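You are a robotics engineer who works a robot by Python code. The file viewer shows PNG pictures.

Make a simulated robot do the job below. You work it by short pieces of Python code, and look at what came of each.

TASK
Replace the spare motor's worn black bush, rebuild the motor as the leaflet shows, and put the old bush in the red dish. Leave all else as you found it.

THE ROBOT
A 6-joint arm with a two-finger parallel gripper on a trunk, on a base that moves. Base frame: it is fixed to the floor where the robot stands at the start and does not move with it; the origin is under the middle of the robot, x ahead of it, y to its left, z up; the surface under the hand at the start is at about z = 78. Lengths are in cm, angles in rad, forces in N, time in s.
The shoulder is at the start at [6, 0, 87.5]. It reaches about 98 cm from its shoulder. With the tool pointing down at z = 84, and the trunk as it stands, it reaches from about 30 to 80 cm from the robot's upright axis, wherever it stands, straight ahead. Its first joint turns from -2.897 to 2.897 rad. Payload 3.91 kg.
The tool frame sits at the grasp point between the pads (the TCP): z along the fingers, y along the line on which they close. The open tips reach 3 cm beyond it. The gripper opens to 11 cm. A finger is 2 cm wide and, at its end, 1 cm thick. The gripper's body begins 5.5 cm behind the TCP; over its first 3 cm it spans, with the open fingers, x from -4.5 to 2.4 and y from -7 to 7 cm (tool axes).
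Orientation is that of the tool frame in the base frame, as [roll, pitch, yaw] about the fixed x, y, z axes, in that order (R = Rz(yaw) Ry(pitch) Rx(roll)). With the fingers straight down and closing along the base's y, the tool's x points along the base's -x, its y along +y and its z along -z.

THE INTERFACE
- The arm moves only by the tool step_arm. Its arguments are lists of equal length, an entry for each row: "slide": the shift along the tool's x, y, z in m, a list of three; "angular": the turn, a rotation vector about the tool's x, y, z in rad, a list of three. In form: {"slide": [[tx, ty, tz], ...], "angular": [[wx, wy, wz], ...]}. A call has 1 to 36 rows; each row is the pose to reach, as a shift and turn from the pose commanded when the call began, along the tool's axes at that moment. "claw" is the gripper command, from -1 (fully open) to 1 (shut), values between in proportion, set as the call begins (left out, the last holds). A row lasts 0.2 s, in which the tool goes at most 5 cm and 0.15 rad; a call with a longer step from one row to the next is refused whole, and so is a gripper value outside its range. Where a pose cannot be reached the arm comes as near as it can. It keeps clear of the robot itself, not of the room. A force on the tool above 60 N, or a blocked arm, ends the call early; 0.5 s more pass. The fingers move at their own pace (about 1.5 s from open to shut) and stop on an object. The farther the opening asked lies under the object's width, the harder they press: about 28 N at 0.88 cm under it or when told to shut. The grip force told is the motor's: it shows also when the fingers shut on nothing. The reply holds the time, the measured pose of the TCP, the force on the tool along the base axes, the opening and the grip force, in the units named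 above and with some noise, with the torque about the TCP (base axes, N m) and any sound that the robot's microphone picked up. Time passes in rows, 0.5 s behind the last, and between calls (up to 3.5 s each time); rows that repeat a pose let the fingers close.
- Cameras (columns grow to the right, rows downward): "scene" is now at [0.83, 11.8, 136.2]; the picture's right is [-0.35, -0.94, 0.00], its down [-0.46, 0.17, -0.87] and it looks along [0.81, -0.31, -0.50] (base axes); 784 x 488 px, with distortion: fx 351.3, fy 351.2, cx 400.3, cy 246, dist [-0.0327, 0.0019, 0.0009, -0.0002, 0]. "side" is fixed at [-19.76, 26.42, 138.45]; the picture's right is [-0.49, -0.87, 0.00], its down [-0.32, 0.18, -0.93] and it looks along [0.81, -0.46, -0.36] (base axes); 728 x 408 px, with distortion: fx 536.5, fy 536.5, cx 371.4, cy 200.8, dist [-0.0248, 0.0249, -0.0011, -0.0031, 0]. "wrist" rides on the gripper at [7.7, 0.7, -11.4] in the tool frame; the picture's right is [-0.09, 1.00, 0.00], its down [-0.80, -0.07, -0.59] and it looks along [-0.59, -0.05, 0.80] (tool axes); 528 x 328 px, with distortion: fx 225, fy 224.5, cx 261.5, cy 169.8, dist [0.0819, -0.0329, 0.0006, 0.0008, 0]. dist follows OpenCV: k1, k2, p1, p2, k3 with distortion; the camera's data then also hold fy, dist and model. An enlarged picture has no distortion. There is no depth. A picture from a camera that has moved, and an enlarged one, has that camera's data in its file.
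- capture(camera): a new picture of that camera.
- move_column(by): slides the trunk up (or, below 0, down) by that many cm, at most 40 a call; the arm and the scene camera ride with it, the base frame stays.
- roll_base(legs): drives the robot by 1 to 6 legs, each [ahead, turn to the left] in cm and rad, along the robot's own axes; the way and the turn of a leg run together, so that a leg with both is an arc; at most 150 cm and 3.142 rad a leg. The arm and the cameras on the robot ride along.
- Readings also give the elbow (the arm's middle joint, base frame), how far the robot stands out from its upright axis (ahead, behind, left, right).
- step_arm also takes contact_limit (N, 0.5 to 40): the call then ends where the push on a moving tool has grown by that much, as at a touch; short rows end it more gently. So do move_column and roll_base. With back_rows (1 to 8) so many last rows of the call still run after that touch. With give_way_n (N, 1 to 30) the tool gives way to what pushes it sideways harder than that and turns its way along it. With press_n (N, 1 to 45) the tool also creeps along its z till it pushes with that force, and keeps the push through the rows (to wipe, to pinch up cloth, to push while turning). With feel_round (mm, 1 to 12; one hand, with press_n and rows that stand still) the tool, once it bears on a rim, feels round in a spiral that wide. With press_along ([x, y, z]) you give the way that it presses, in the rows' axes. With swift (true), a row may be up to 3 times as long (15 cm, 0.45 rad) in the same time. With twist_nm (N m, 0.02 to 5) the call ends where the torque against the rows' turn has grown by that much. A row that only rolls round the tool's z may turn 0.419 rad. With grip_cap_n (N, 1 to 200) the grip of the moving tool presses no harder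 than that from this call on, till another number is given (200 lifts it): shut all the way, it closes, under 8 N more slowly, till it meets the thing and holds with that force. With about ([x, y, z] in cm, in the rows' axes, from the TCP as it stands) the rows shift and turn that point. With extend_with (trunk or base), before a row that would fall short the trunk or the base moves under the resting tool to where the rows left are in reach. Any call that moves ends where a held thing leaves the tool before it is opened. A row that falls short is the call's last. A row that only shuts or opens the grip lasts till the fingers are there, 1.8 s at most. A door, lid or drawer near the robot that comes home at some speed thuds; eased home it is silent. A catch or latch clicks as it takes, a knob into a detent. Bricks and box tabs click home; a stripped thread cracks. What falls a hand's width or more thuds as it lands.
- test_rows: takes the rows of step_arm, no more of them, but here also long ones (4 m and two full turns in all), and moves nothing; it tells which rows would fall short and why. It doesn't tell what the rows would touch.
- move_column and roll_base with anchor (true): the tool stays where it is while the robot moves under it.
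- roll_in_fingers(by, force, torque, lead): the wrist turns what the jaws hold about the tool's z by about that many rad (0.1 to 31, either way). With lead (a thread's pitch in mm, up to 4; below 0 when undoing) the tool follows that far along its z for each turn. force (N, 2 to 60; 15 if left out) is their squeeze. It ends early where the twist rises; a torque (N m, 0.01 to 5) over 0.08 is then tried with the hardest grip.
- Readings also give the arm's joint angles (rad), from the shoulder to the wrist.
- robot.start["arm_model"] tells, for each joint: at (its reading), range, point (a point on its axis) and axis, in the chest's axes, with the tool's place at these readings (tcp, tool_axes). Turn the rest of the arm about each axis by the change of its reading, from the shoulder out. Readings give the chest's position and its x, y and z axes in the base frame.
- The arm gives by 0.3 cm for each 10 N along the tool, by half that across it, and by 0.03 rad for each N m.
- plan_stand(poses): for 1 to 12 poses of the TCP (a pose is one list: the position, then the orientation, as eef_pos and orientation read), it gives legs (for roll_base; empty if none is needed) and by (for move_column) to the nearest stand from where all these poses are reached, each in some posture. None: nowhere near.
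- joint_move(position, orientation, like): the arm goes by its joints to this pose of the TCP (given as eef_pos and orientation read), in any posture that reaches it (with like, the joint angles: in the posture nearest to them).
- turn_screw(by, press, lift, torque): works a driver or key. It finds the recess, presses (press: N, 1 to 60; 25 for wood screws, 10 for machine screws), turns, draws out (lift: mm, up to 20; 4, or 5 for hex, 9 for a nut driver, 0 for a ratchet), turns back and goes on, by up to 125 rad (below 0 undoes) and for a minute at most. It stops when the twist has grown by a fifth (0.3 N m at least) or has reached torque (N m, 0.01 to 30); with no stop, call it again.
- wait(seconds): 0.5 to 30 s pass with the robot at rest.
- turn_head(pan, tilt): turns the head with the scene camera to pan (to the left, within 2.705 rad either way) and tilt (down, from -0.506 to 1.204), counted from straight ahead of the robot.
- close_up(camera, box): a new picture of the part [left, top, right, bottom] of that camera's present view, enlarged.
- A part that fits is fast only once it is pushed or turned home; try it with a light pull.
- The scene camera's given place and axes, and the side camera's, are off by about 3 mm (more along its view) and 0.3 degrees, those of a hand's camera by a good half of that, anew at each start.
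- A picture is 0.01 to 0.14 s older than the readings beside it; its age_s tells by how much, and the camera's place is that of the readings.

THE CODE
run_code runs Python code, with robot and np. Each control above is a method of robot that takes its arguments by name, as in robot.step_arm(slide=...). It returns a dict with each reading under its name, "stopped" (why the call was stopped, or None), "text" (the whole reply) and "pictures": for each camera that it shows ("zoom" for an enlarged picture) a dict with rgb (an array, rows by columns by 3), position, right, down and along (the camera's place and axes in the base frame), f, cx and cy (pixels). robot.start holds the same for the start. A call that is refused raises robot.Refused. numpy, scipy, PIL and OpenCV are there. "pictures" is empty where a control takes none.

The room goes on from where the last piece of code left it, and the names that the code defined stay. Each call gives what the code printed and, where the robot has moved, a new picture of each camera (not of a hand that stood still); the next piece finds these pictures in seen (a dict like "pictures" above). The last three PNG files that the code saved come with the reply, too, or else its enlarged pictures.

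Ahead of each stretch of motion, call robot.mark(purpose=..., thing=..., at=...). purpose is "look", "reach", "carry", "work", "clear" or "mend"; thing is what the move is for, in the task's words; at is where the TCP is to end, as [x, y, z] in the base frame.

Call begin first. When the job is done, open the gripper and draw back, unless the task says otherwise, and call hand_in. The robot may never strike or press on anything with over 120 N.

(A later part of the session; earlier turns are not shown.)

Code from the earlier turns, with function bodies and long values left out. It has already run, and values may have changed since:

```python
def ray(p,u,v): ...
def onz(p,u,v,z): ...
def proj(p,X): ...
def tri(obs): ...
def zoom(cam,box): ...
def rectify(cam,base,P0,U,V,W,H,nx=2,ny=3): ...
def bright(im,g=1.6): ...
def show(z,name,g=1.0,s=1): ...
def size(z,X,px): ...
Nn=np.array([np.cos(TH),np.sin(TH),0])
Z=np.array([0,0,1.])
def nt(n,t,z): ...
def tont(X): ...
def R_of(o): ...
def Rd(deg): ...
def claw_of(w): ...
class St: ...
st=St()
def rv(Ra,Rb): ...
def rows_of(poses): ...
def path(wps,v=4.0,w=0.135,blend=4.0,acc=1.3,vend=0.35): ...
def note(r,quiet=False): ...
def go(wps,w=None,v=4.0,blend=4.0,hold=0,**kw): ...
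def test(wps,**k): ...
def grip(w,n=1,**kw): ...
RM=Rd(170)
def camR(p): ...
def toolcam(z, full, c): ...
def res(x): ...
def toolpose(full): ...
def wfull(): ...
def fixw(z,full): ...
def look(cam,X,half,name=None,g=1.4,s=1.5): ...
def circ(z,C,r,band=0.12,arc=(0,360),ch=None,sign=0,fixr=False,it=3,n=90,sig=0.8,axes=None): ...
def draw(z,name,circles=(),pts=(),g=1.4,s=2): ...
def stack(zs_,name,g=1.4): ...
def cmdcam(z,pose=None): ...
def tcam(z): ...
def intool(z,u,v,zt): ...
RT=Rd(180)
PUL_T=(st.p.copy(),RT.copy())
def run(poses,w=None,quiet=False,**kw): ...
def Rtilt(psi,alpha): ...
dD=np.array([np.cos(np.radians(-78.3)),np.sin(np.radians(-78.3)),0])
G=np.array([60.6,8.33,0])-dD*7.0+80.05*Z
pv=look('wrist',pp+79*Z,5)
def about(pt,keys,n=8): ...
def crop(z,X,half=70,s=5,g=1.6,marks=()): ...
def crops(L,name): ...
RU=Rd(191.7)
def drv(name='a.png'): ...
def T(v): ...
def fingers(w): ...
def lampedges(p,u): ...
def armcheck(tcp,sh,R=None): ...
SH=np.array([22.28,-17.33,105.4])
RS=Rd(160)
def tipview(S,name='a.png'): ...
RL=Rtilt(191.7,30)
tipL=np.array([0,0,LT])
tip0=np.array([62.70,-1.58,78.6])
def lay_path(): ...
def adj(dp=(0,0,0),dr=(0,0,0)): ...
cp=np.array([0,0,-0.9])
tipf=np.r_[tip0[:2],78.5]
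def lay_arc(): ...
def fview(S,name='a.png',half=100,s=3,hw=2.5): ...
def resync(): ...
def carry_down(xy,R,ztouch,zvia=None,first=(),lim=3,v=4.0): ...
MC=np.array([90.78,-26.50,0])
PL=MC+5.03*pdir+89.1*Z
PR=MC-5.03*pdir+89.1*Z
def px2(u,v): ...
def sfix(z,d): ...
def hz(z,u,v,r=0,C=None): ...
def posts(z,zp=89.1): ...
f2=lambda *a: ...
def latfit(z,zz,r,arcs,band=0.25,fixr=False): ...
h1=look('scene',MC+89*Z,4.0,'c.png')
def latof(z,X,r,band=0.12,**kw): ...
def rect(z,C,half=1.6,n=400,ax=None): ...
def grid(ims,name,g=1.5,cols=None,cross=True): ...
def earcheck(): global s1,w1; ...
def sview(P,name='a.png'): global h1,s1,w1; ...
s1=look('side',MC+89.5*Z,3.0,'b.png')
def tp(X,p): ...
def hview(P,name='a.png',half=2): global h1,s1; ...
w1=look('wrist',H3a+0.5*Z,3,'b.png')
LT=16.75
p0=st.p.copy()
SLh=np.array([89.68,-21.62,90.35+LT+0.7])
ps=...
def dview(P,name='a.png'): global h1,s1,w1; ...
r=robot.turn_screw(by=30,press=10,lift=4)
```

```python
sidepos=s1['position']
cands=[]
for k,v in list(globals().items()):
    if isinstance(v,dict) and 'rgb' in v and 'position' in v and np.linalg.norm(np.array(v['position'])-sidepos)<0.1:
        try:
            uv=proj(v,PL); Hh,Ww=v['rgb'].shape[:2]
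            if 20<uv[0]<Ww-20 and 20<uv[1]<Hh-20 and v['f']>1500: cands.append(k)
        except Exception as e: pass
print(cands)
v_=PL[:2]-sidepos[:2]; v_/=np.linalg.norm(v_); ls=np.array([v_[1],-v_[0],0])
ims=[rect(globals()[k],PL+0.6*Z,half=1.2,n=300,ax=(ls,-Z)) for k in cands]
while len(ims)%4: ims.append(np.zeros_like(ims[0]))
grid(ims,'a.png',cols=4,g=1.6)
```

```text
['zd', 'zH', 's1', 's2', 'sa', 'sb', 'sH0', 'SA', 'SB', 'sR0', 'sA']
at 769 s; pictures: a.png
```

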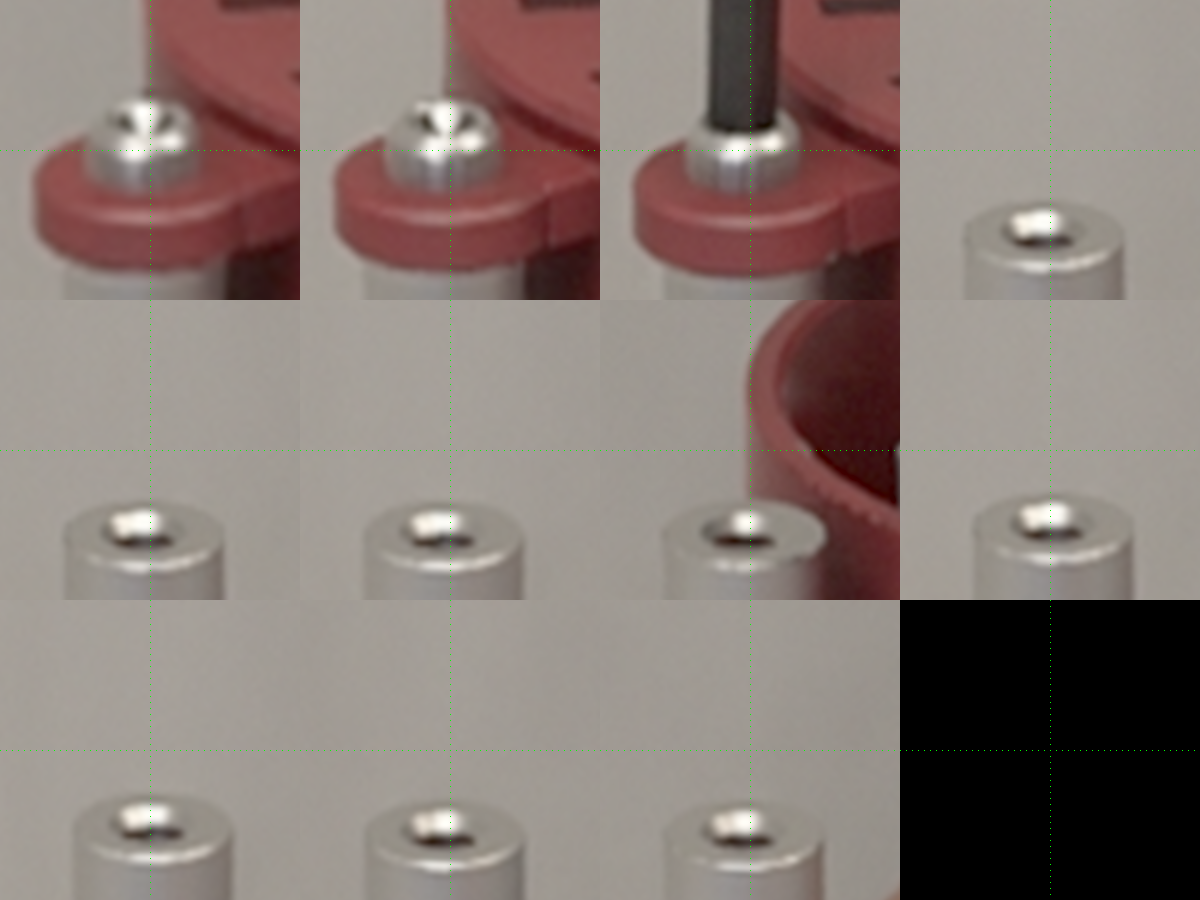

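```python
robot.mark(purpose='carry',thing='screwdriver',at=[91.95,-31.4,107.5])
p0=st.p.copy(); R0=st.R.copy(); SRh=np.array([91.98,-31.42,107.55])
mid=MC-3.6*Nn+107.9*Z
ps=path([(p0+1.5*Z,R0,0.8),(mid,Rd(74)),(SRh+0.35*Z,Rd(155)),(SRh,RS,0.4)],blend=1.0,w=0.148)
print(len(ps)); print(min(np.linalg.norm((p+R@np.array([0,0,LT])-MC)[:2]) for p,R in ps), [armcheck(p,SH) for p,R in ps[::6]])
r=run(ps); dview(PR)
```

```text
31
2.9556493845224763 ['d 70.9 elbow z 131.6 lamp 4.3 easel 24.3', 'd 70.5 elbow z 132.4 lamp 3.7 easel 24.4', 'd 69.9 elbow z 133.1 lamp 3.6 easel 24.1', 'd 72.6 elbow z 130.1 lamp 5.0 easel 23.1', 'd 74.7 elbow z 126.9 lamp 6.8 easel 19.5', 'd 74.6 elbow z 126.9 lamp 6.9 easel 19.5']
t 775.9 pos [ 92.05 -31.33 107.65] err [0.07 0.09 0.1 ] rot [-0.001 -0.003  0.001] F [0.6, -0.1, -1.2] M [-0.01, -0.04, 0.01] w 3.15 g 27.1 joints allow a turn about the tool's z of: [4.363, -1.571]
side lat in tool [0.992 0.128 0.   ] head lat in tool [1.    0.017 0.   ]
at 776 s; pictures: scene, wrist, side, a.png
```

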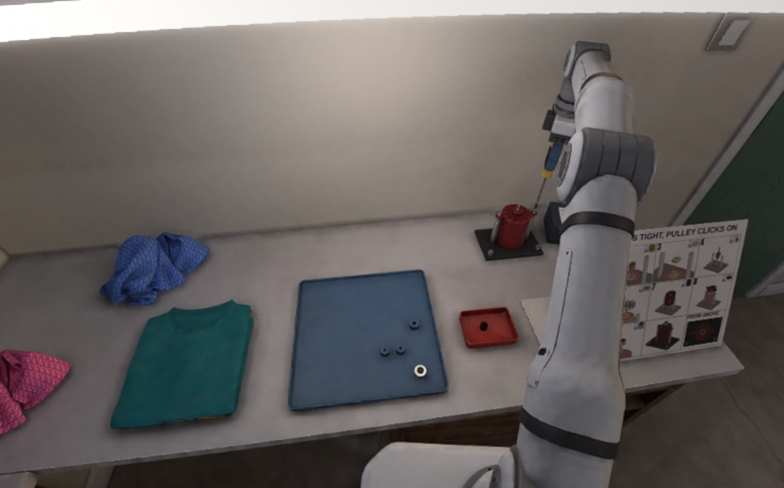

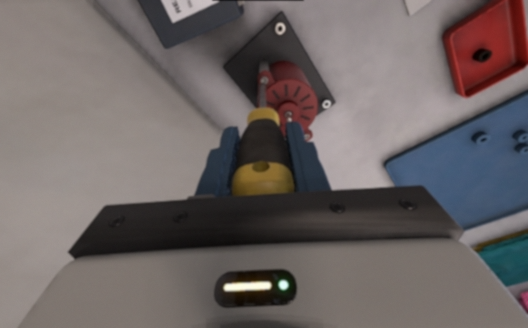

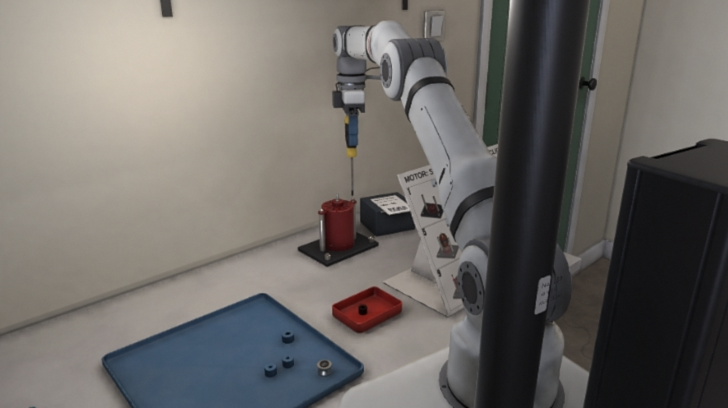

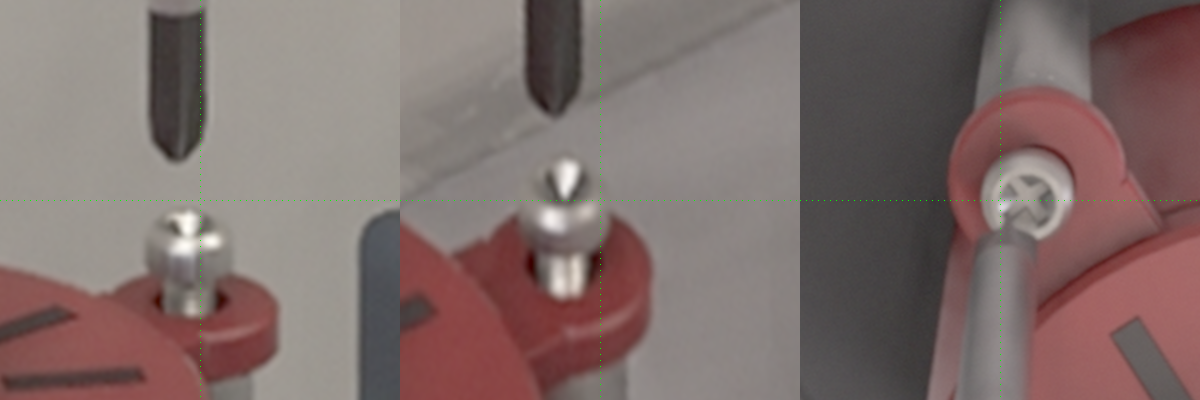

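```python
robot.mark(purpose='work',thing='screw',at=[91.8,-31.4,106.4])
r=go([(T([0.09,0.23,0.05]),RS,0.3)])
r=robot.turn_screw(by=45,press=10,lift=4)
note(r); print(r['stopped']); resync(); dview(PR)
```

```text
t 776.5 pos [ 91.83 -31.49 107.55] err [ 0.097 -0.064  0.05 ] rot [-0.001 -0.002  0.001] F [-0.5, -0.3, -1.2] M [-0.01, 0.02, 0.04] w 3.15 g 27.2 joints allow a turn about the tool's z of: [4.363, -1.571]
t 832.8 pos [ 91.81 -31.3  107.02] err [ 0.077  0.126 -0.48 ] rot [-0.01  -0.016  2.636] F [0.5, -1.0, -0.7] M [0.01, 0.02, 0.01] w 3.15 g 27.6 turned: 13.404
None
sync [ 91.866 -31.293 106.986] -49.00809855615289 [ 0.009  0.011 -1.   ]
side lat in tool [-0.929  0.369 -0.014] head lat in tool [-0.883  0.47  -0.013]
at 833 s; pictures: scene, wrist, side, a.png
```

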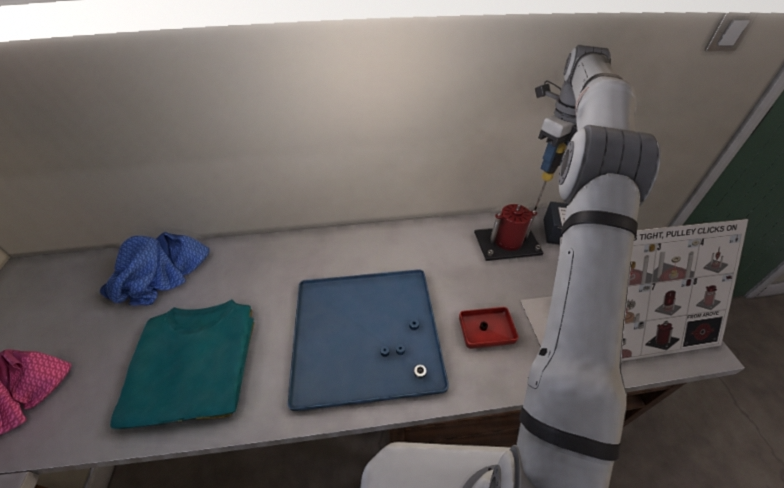

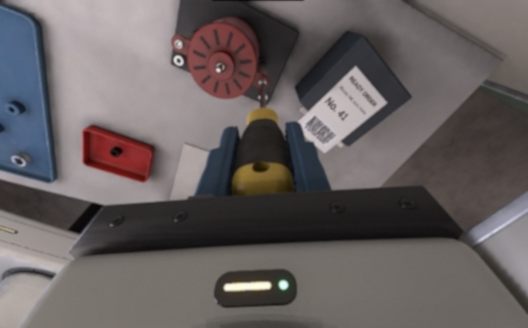

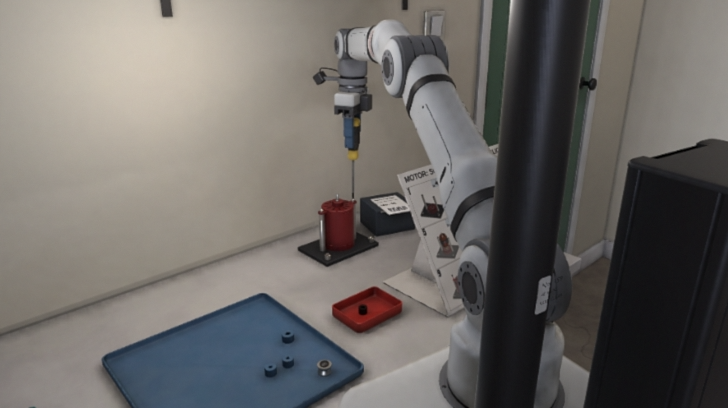

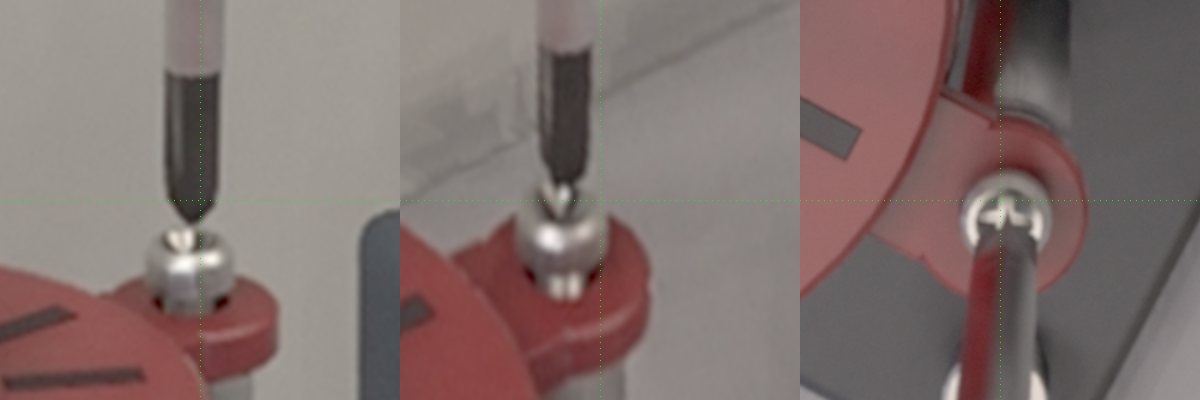

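```python
r=robot.turn_screw(by=30,press=10,lift=4)
note(r); print(r['stopped']); resync(); dview(PR)
```

```text
t 879.8 pos [ 91.87 -31.36 106.28] err [ 0.004 -0.067 -0.706] rot [-0.01  -0.001  2.038] F [-0.6, -0.6, 0.4] M [0.01, 0.01, -0.02] w 3.15 g 27.3 turned: 14.05 stopped: the twist has grown
the twist has grown
sync [ 91.839 -31.377 106.251] 67.85560052955337 [-0.006 -0.003 -1.   ]
side lat in tool [ 0.091 -0.996  0.005] head lat in tool [-0.02  -1.     0.005]
at 880 s; pictures: scene, wrist, side, a.png
```

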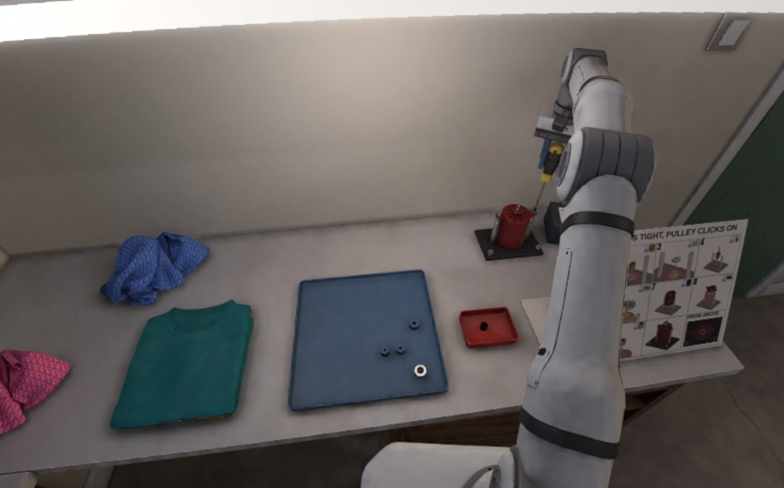

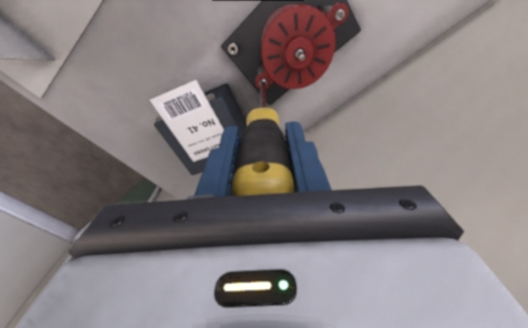

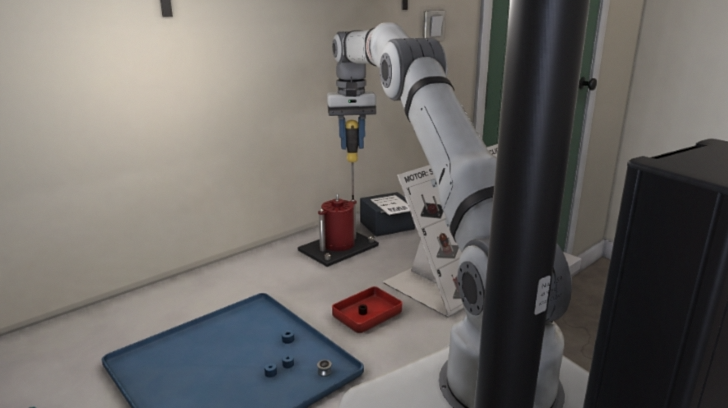

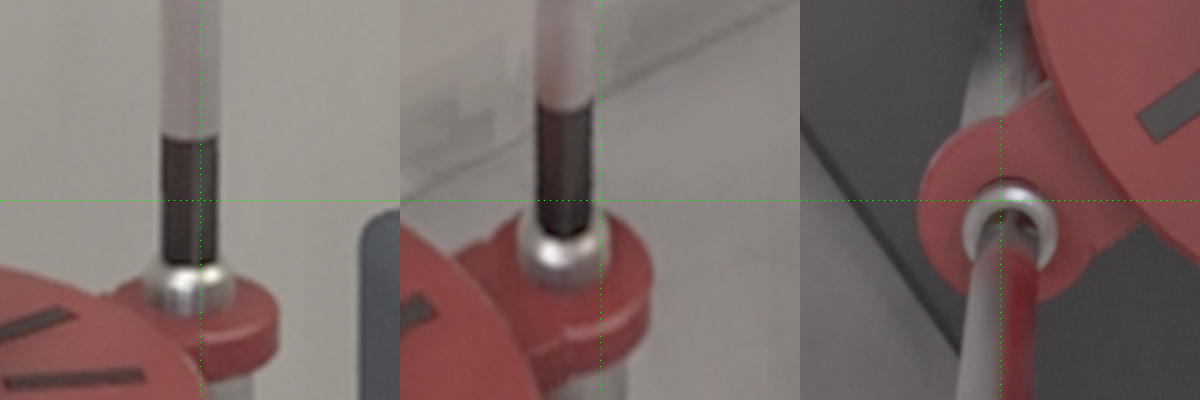

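```python
print('tipL',tipL,'tip0',tip0,'tipf',tipf,'cp',cp); print(RL, np.degrees(np.arcsin(-RL[2,2])))
k=lay_path(); ps=path(k,blend=3)
print(len(ps))
for p,R in ps[::3]: print(np.round(tont(p+R@np.array([0,0,16.7])),1),np.round(tont(p),1),armcheck(p,SH,R))
for a in lay_arc(): print(a[0])
for i,e in enumerate(st.log):
    if 279<e['time_s']<300: print(e['time_s'],e['eef_pos'],e['orientation'],e['force'],e['grip_width'],e['stopped'])
```

```text
tipL [ 0.   0.  16.4] tip0 [62.7  -1.58 78.6 ] tipf [62.7  -1.58 78.5 ] cp [ 0.   0.  -0.9]
[[ 0.101 -0.979  0.176]
 [-0.49  -0.203 -0.848]
 [ 0.866  0.    -0.5  ]] 29.999999999999996
33
[ 81.3 -52.7  90.7] [ 81.5 -52.7 107.4] d 74.5 elbow z 127.0 lamp 6.9 easel 19.7
[ 80.5 -51.7  90.8] [ 80.6 -51.6 107.5] d 73.4 elbow z 128.8 lamp 5.8 easel 21.8
[ 79.5 -50.4  90.8] [ 79.6 -50.4 107.5] d 72.0 elbow z 130.7 lamp 4.9 easel 23.1
[ 78.6 -49.2  90.9] [ 78.6 -49.2 107.6] d 70.6 elbow z 132.2 lamp 4.2 easel 23.6
[ 77.6 -48.   90.9] [ 77.6 -47.9 107.6] d 69.3 elbow z 133.5 lamp 3.7 easel 23.9
[ 76.6 -46.7  91. ] [ 76.6 -46.7 107.7] d 68.0 elbow z 134.7 lamp 3.3 easel 24.0
[ 74.5 -42.4  89.8] [ 74.6 -41.7 106.5] d 63.9 elbow z 137.3 lamp 3.2 easel 22.6
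[ 70.9 -33.3  86.9] [ 71.  -30.9 103.4] d 57.0 elbow z 139.9 lamp 4.9 easel 23.1
[ 67.3 -27.1  84.8] [ 67.5 -20.2 100. ] d 53.2 elbow z 139.7 lamp 7.7 easel 31.1
[ 63.6 -21.6  83. ] [ 64.  -10.1  95.1] d 54.2 elbow z 135.3 lamp 10.2 easel 41.9
[ 60.5 -17.2  81.2] [61.1 -2.7 89.5] d 58.2 elbow z 127.7 lamp 13.3 easel 45.0
[59.82  12.328 86.7  ]
[59.702 12.899 85.6  ]
[59.6   13.391 84.461]
[59.515 13.802 83.289]
[59.447 14.129 82.09 ]
[59.397 14.371 80.87 ]
283.1 [60.23, 12.52, 87.17] [3.139, -1.043, -1.369] [0.1, -0.7, 0.2] 3.32 None
286.6 [59.18, 14.33, 80.81] [-3.142, -1.047, -1.365] [0.0, 0.8, 3.4] 3.18 None
287.9 [59.19, 14.34, 80.81] [-3.142, -1.047, -1.365] [-0.5, 1.1, 1.6] 3.87 None
289.3 [59.25, 14.26, 86.72] [3.141, -1.045, -1.365] [0.3, 0.9, 0.1] 4.99 None
293.4 [89.63, -21.59, 94.6] [-3.138, -0.006, -2.006] [0.2, 0.8, 0.8] 1.99 None
294.7 [89.59, -21.81, 92.9] [-3.141, 0.001, -2.006] [-0.5, -0.8, 0.0] 1.67 None
at 880 s; pictures: none, as the robot has not moved
```

```python
tipL=np.array([0,0,16.7])
def lay_arc():
    out=[]
    for a in np.radians(np.linspace(30,np.degrees(np.arcsin((81.32-78.5)/17.6)),6)):
        out.append((tipf+17.6*(-dD*np.cos(a)+Z*np.sin(a))-RL@cp,RL,1.0))
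    return out
robot.mark(purpose='carry',thing='screwdriver',at=list(lay_arc()[-1][0]))
r=run(path(lay_path(),blend=3))
sD=look('side',G+7*dD+3*Z,8.0); draw(sD,'a.png',pts=[tip0,T(tipL)])
w1=look('wrist',tip0,4.0,'b.png')
```

```text
t 886.7 pos [60.05 12.75 87.28] err [0.283 0.168 0.03 ] rot [ 0.003  0.005 -0.003] F [-0.7, -0.3, -0.6] M [0.06, 0.03, -0.01] w 3.15 g 27.4 joints allow a turn about the tool's z of: [3.316, -2.443]
at 887 s; pictures: scene, wrist, side, a.png, b.png
```

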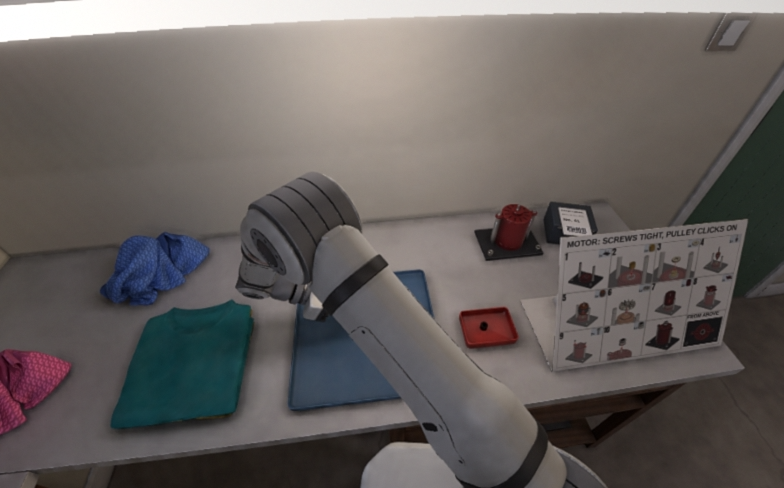

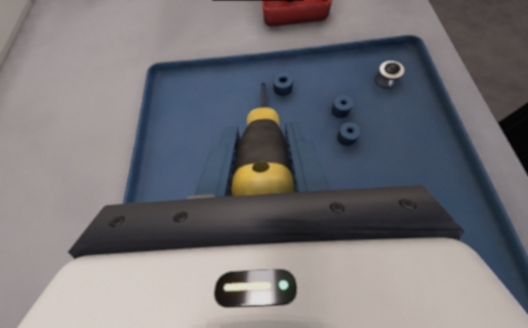

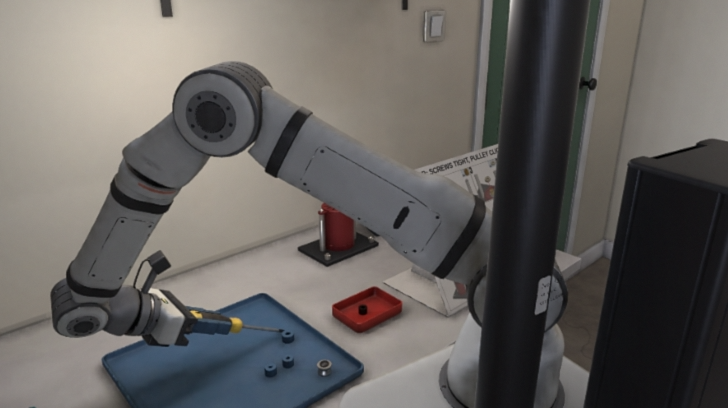

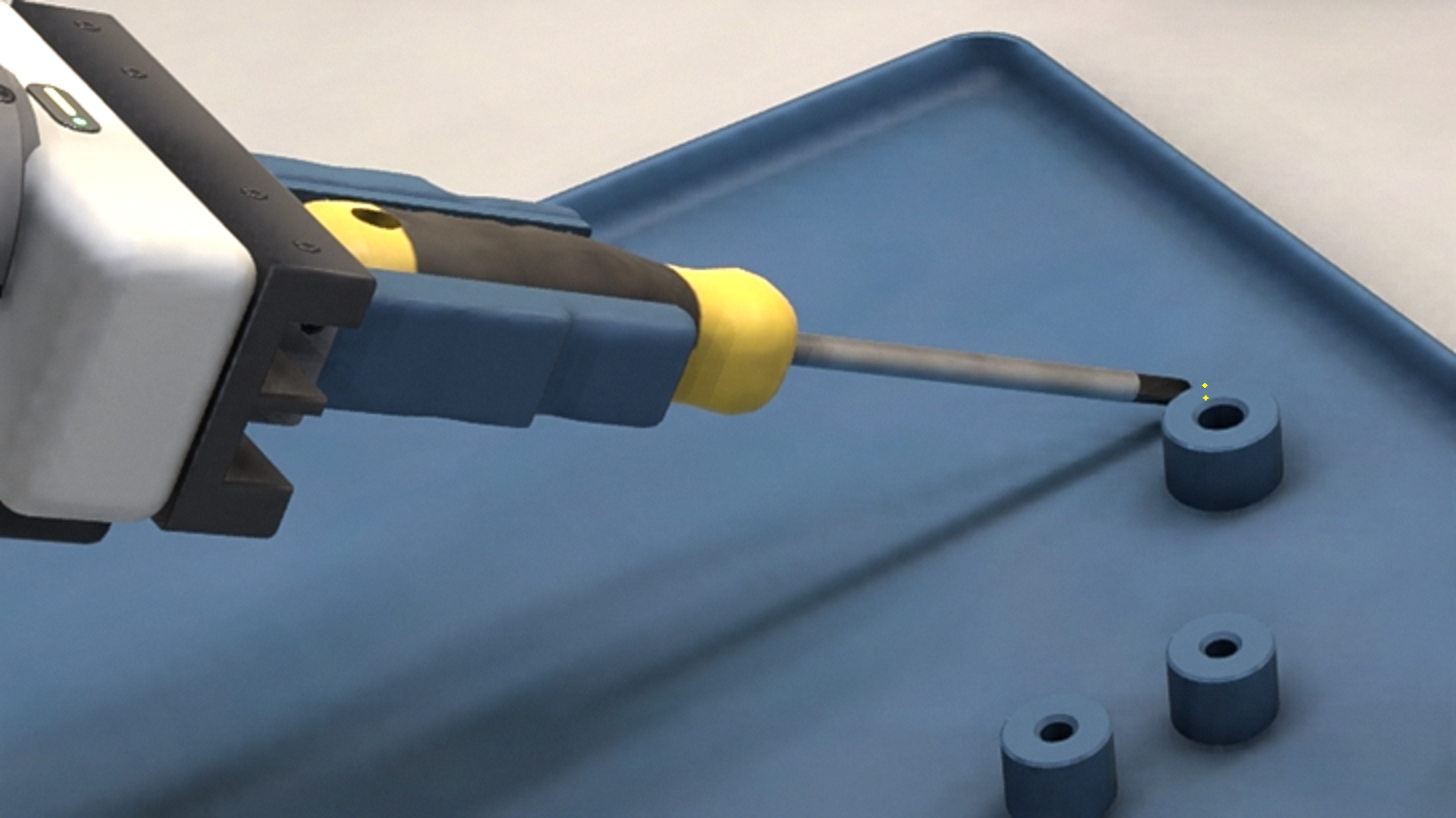

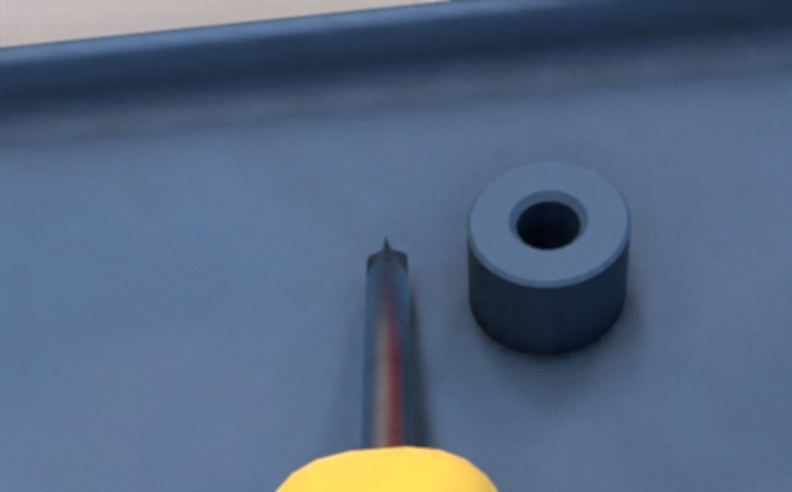

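```python
r=go(lay_arc(),w=0,grip_cap_n=4,blend=0.4,contact_limit=6)
sD=look('side',G+5*dD+1*Z,6.0,'a.png')
```

```text
t 889.7 pos [59.46 14.82 81.1 ] err [0.125 0.152 0.23 ] rot [ 0.     0.003 -0.002] F [-1.3, 0.4, 0.1] M [-0.06, -0.02, 0.02] w 3.2 g 4.4 joints allow a turn about the tool's z of: [3.316, -2.618]
at 890 s; pictures: scene, wrist, side, a.png
```

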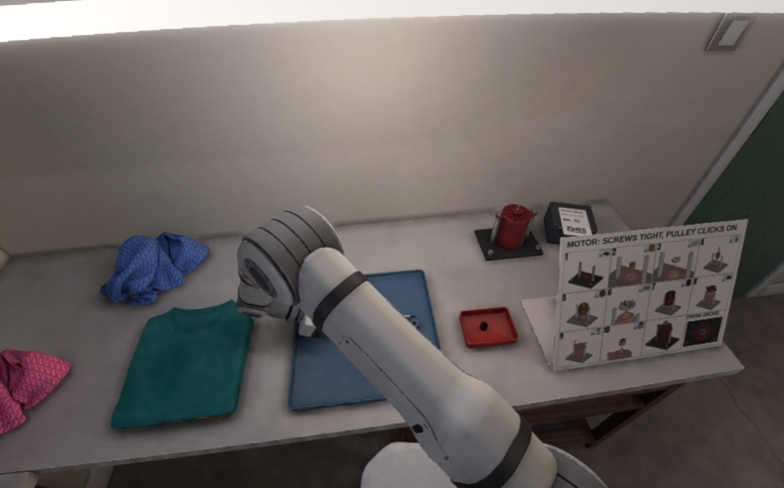

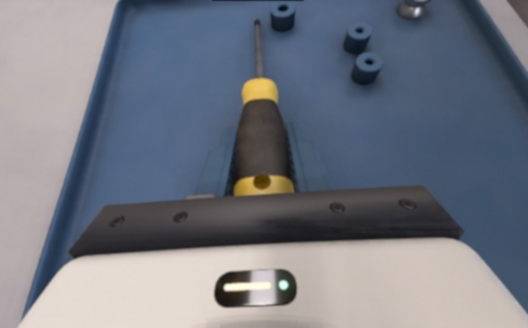

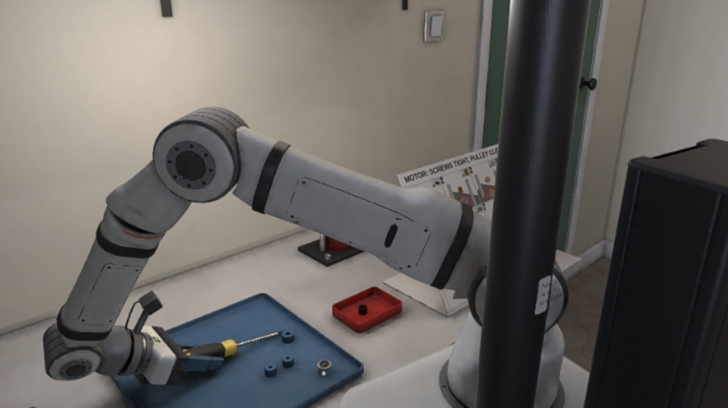

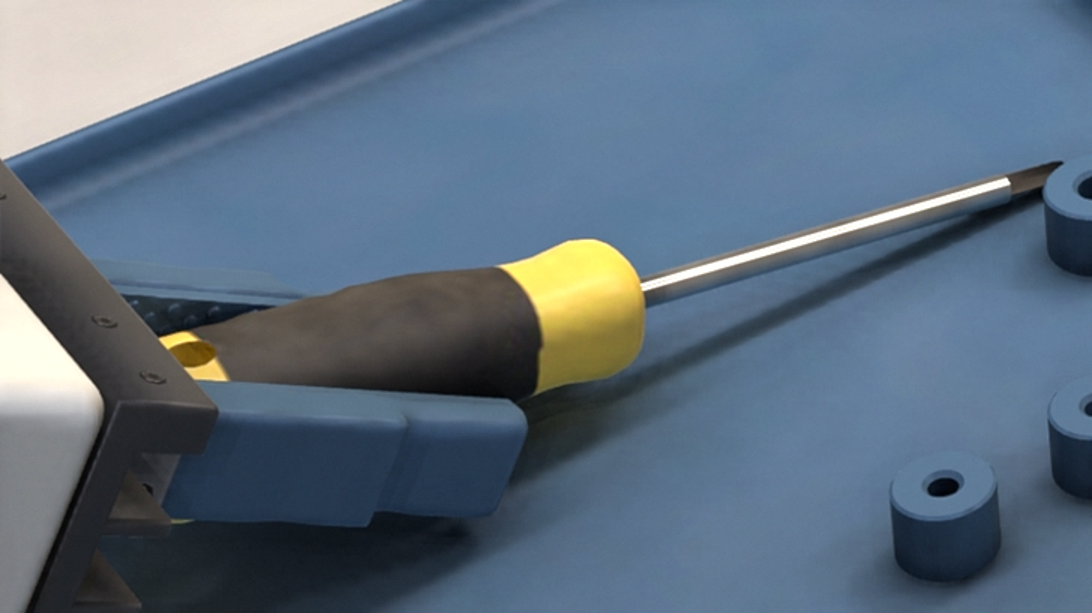

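```python
r=go([(st.p-0.26*Z,RL,0.2)],w=0,grip_cap_n=4,contact_limit=4)
robot.mark(purpose='clear',thing='screwdriver',at=list(st.p+6*Z))
r=grip(3.9,n=3,grip_cap_n=200)
sD=look('side',G+5*dD+1*Z,6.0,'a.png')
print(PUL_T, PUL_M if 'PUL_M' in globals() else None)
```

```text
t 890.7 pos [59.66 14.88 80.94] err [0.325 0.212 0.33 ] rot [ 0.     0.003 -0.002] F [-0.3, -0.5, -0.1] M [-0.1, -0.05, 0.03] w 3.2 g 4.6 joints allow a turn about the tool's z of: [3.316, -2.618]
t 891.6 pos [59.67 14.88 80.91] err [0.335 0.212 0.3  ] rot [ 0.     0.003 -0.002] F [-0.4, -0.4, 1.0] M [0.03, 0.04, 0.0] w 3.91 g 0.0 mean force: [0.14, -0.15, 0.26] joints allow a turn about the tool's z of: [3.316, -2.618]
(array([48.75 , -3.273, 81.54 ]), array([[-0., -1., -0.],
       [-1.,  0., -0.],
       [ 0.,  0., -1.]])) None
at 892 s; pictures: scene, wrist, side, a.png
```

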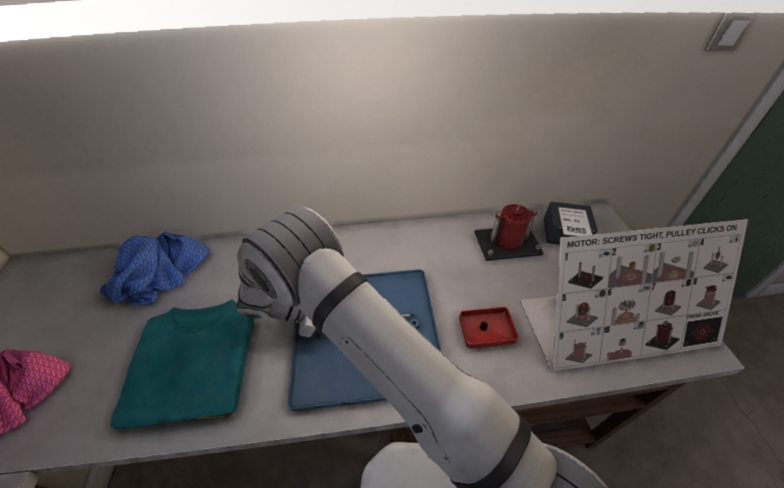

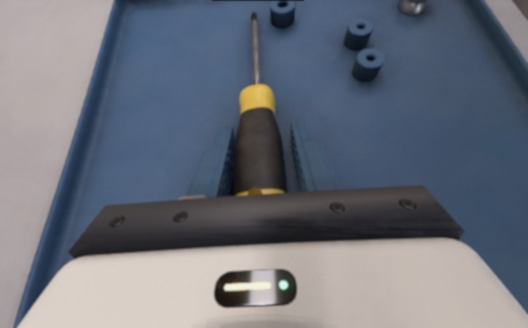

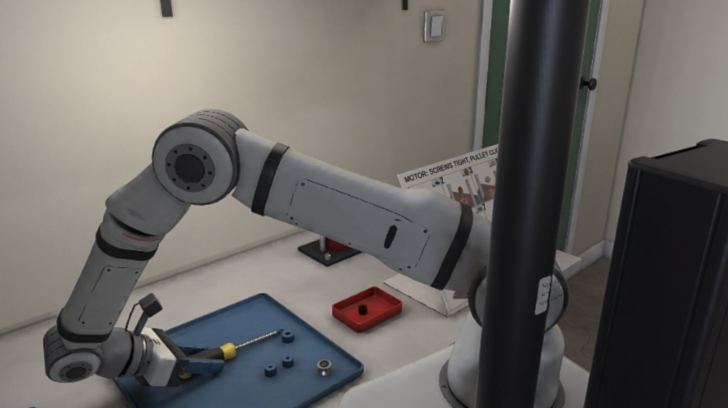

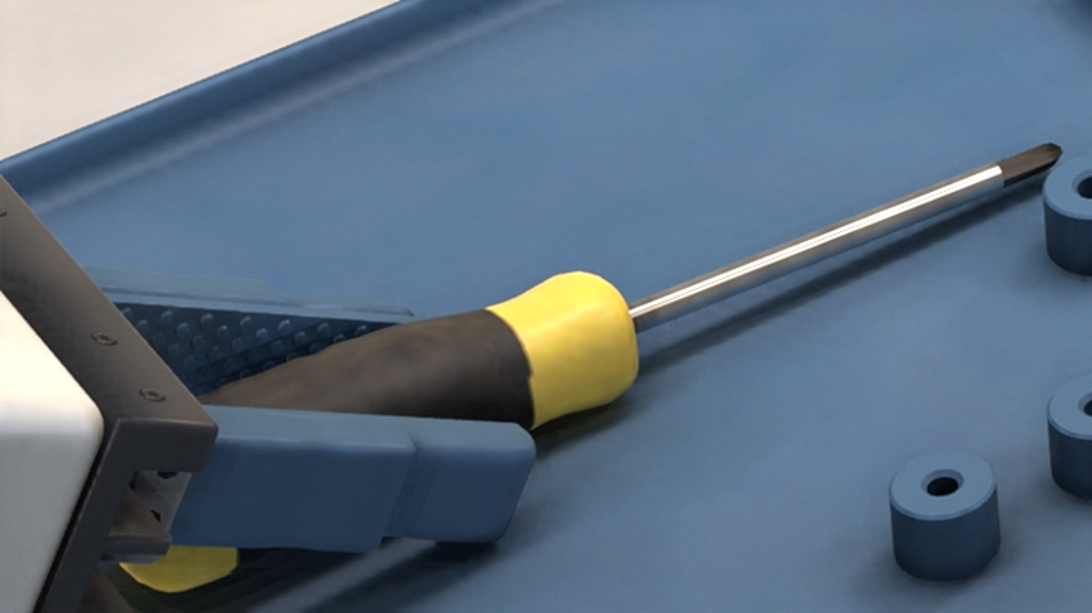

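```python
PT=np.array(PUL_T[0]); p0=st.p.copy()
robot.mark(purpose='reach',thing='pulley',at=list(PT))
r=go([(p0+4.0*Z,RL,1.2),(p0+8*Z,Rtilt(191.7,38)),(PT+9*Z,Rtilt(181,85)),(PT+3.2*Z,RT,1.6)],w=4.5,blend=3)
w1=look('wrist',PT-2*Z,3.5); t=tcam(w1); dz=st.mp[2]-81.54
print(circ(t,[0,0,1.6+dz],1.2,band=0.3)); draw(t,'a.png',s=1.5)
show(pv,'b.png',1.4,1.5); print(circ(tcam(pv),[0,0,1.6],1.2,band=0.3))
s1=look('side',PT-1*Z,3.0,'c.png')
```

```text
t 895.5 pos [48.96 -3.15 84.84] err [0.21  0.123 0.1  ] rot [-0.002  0.007 -0.005] F [-0.5, -1.0, -0.5] M [0.01, -0.01, -0.03] w 4.49 g 0.1 joints allow a turn about the tool's z of: [4.014, -1.92]
(array([0.099, 0.103, 4.9  ]), 1.217, 0.0002)
(array([-0.004, -0.017,  1.6  ]), 1.227, 0.0053)
at 896 s; pictures: scene, wrist, side, a.png, b.png, c.png
```

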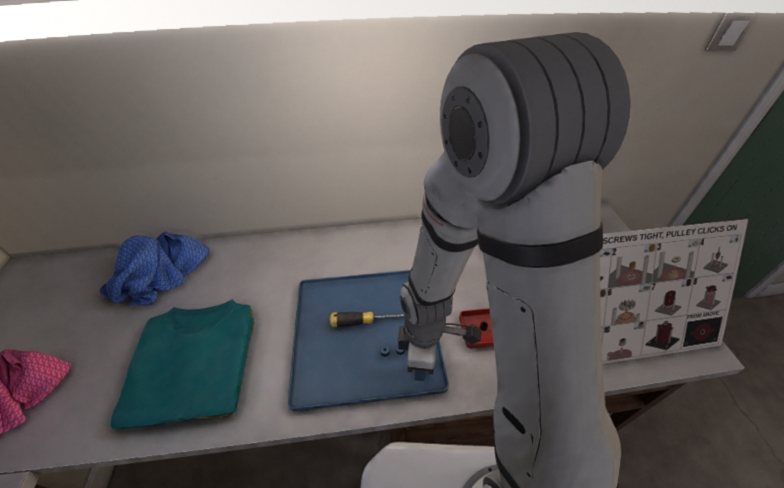

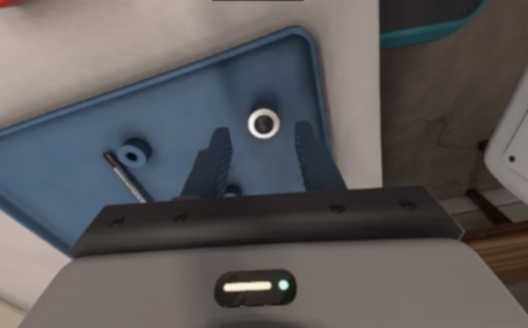

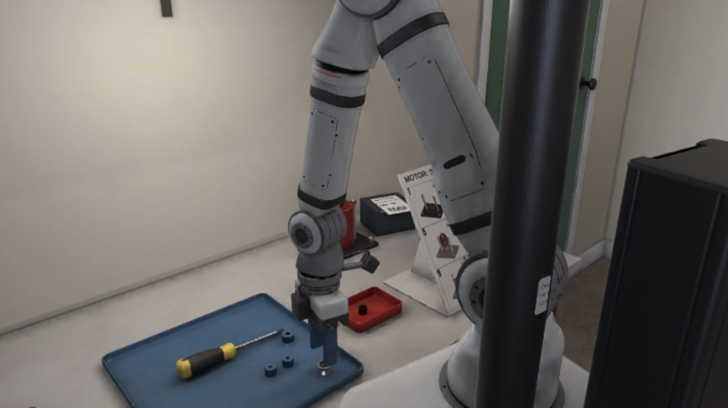

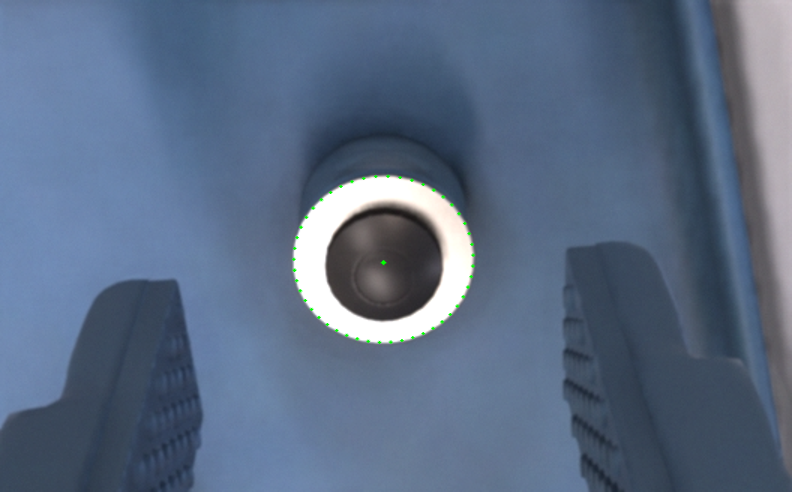

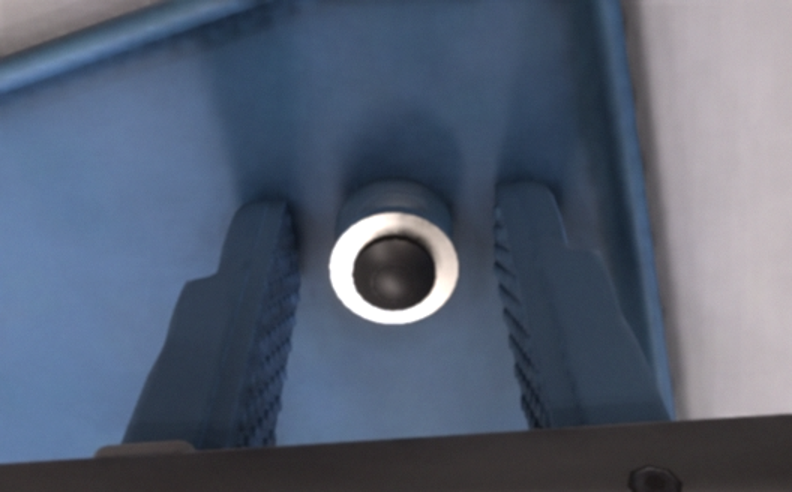

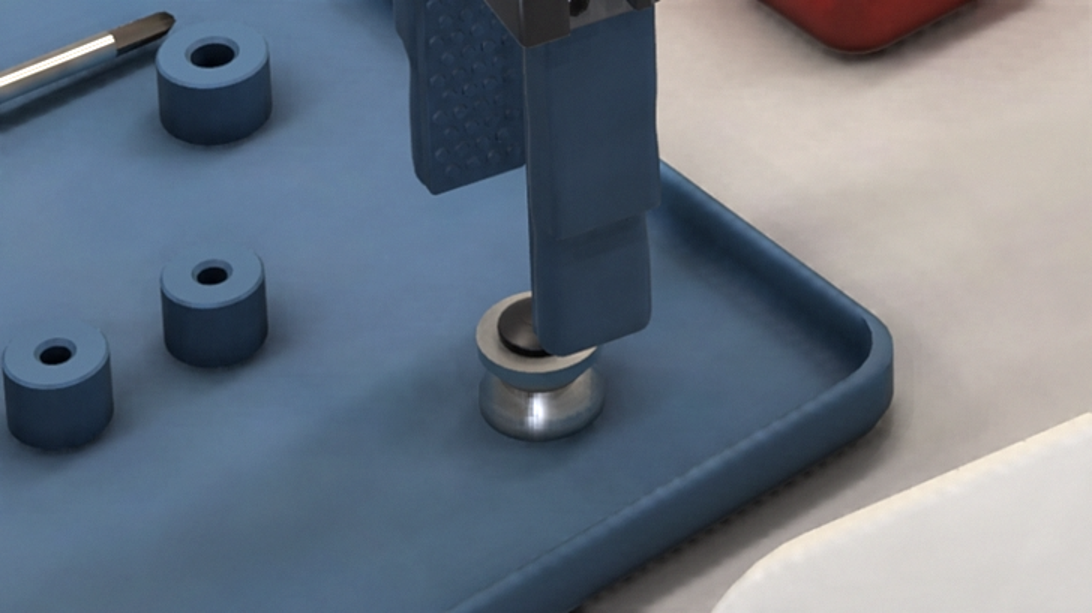

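```python
r=go([(T([0.09,0.1,3.33]),RT,0.9)],w=3.6,contact_limit=4)
r=grip(0,n=2)
w1=look('wrist',PT-2*Z,3.5); t=tcam(w1)
print(circ(t,[0,0,1.55],1.2,band=0.3,arc=[(-60,60),(120,240)])); draw(t,'a.png',s=1.5)
```

```text
t 897.2 pos [48.77 -3.2  81.57] err [0.12  0.163 0.16 ] rot [-0.002  0.007 -0.005] F [-0.4, -0.2, -0.4] M [0.02, 0.0, 0.0] w 3.58 g 0.1 joints allow a turn about the tool's z of: [4.189, -1.92]
t 898.2 pos [48.77 -3.2  81.56] err [0.12  0.163 0.15 ] rot [-0.002  0.007 -0.005] F [-0.2, 0.2, 0.2] M [0.01, -0.02, 0.01] w 2.26 g 28.1 mean force: [-0.32, -0.22, -0.06] joints allow a turn about the tool's z of: [4.189, -1.92]
(array([ 0.066, -0.008,  1.55 ]), 1.213, 0.0003)
at 898 s; pictures: scene, wrist, side, a.png
```

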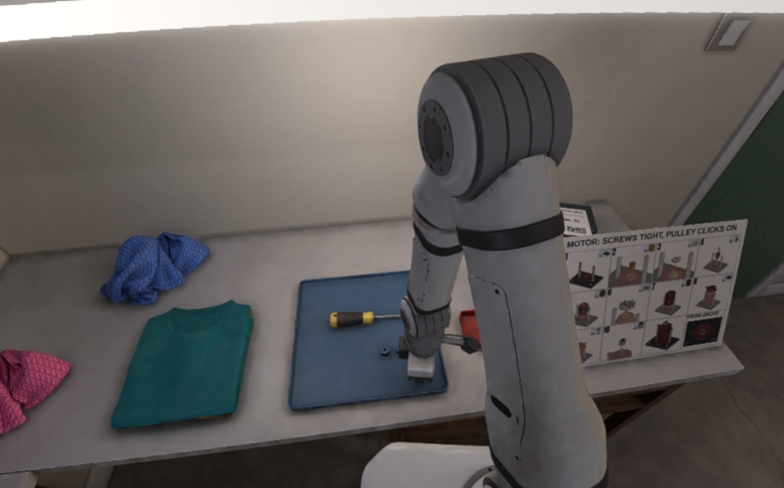

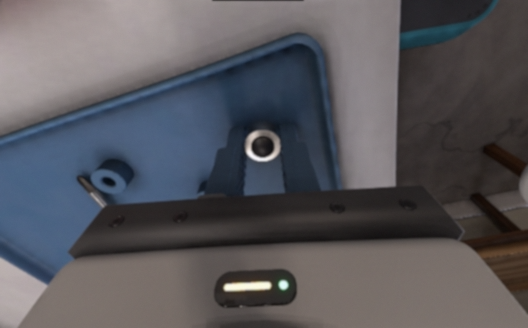

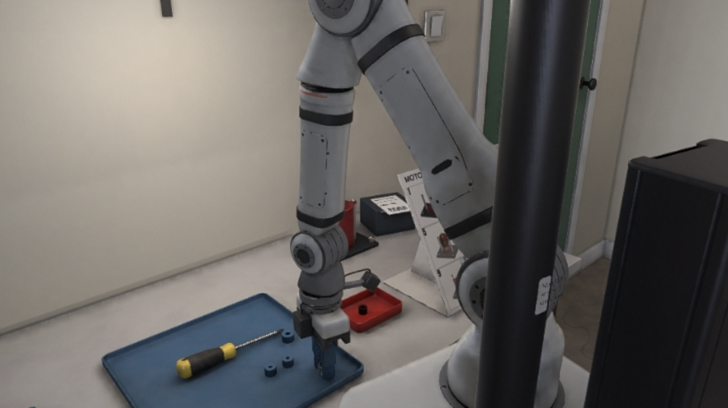

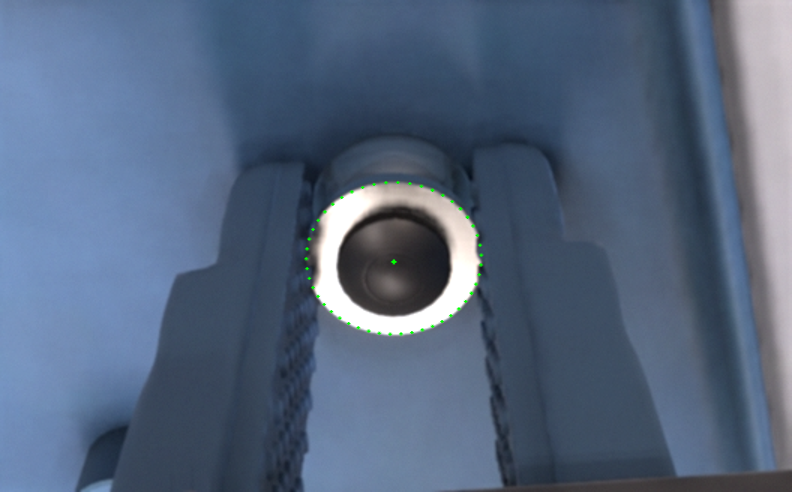

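```python
robot.mark(purpose='carry',thing='pulley',at=[90.78,-26.5,94.4])
p0=st.p.copy(); H=MC-RM@np.array([0.05,0,0])-np.array([0.1,0.1,0])
r=go([(p0+3*Z,RT,2.0),(np.r_[p0[:2],90],RT),(nt(72,-29,98.5),Rd(174)),(H+99.5*Z,RM),(H+96.7*Z,RM,1.2)],blend=4)
def pview(name='a.png',zc=93.0):
    global w1,s1,h1
    P=MC+zc*Z
    w1=look('wrist',P,3.5); s1=look('side',P,2.0); h1=look('scene',P,2.0)
    v=P[:2]-h1['position'][:2]; v/=np.linalg.norm(v); lh=np.array([v[1],-v[0],0])
    v=P[:2]-s1['position'][:2]; v/=np.linalg.norm(v); ls=np.array([v[1],-v[0],0])
    t=tcam(w1)
    grid([rect(s1,P,half=2.5,n=500,ax=(ls,-Z)),rect(h1,P,half=2.5,n=500,ax=(lh,-Z))],name,g=1.7)
    print('side lat in tool',st.R.T@ls,'head lat in tool',st.R.T@lh)
    return t
t=pview(); h=st.mp[2]
print('pulley',circ(t,[0,0,1.55],1.2,band=0.3,arc=[(-60,60),(120,240)]))
w2=look('wrist',MC+90*Z,7); t2=tcam(w2)
print('boss',circ(t2,[0,0,h-90.95],1.5,band=0.3,arc=(-50,50),fixr=True)); print('cap',circ(t2,[0,0,h-89.8],4.0,band=0.3,arc=[(-75,-42),(-8,75)]))
draw(t2,'b.png',s=2)
```

```text
t 902.6 pos [ 90.94 -26.49  96.67] err [ 0.251  0.061 -0.03 ] rot [-0.    -0.002 -0.006] F [0.1, -0.3, -0.5] M [-0.01, 0.03, -0.01] w 2.26 g 28.2 joints allow a turn about the tool's z of: [4.538, -1.396]
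side lat in tool [0.963 0.269 0.   ] head lat in tool [0.99  0.139 0.   ]
pulley (array([ 0.073, -0.005,  1.55 ]), 1.203, 0.0054)
boss (array([0.192, 0.148, 5.72 ]), 1.5, 0.0055)
cap (array([0.349, 0.109, 6.87 ]), 3.889, 0.0329)
at 903 s; pictures: scene, wrist, side, a.png, b.png
```

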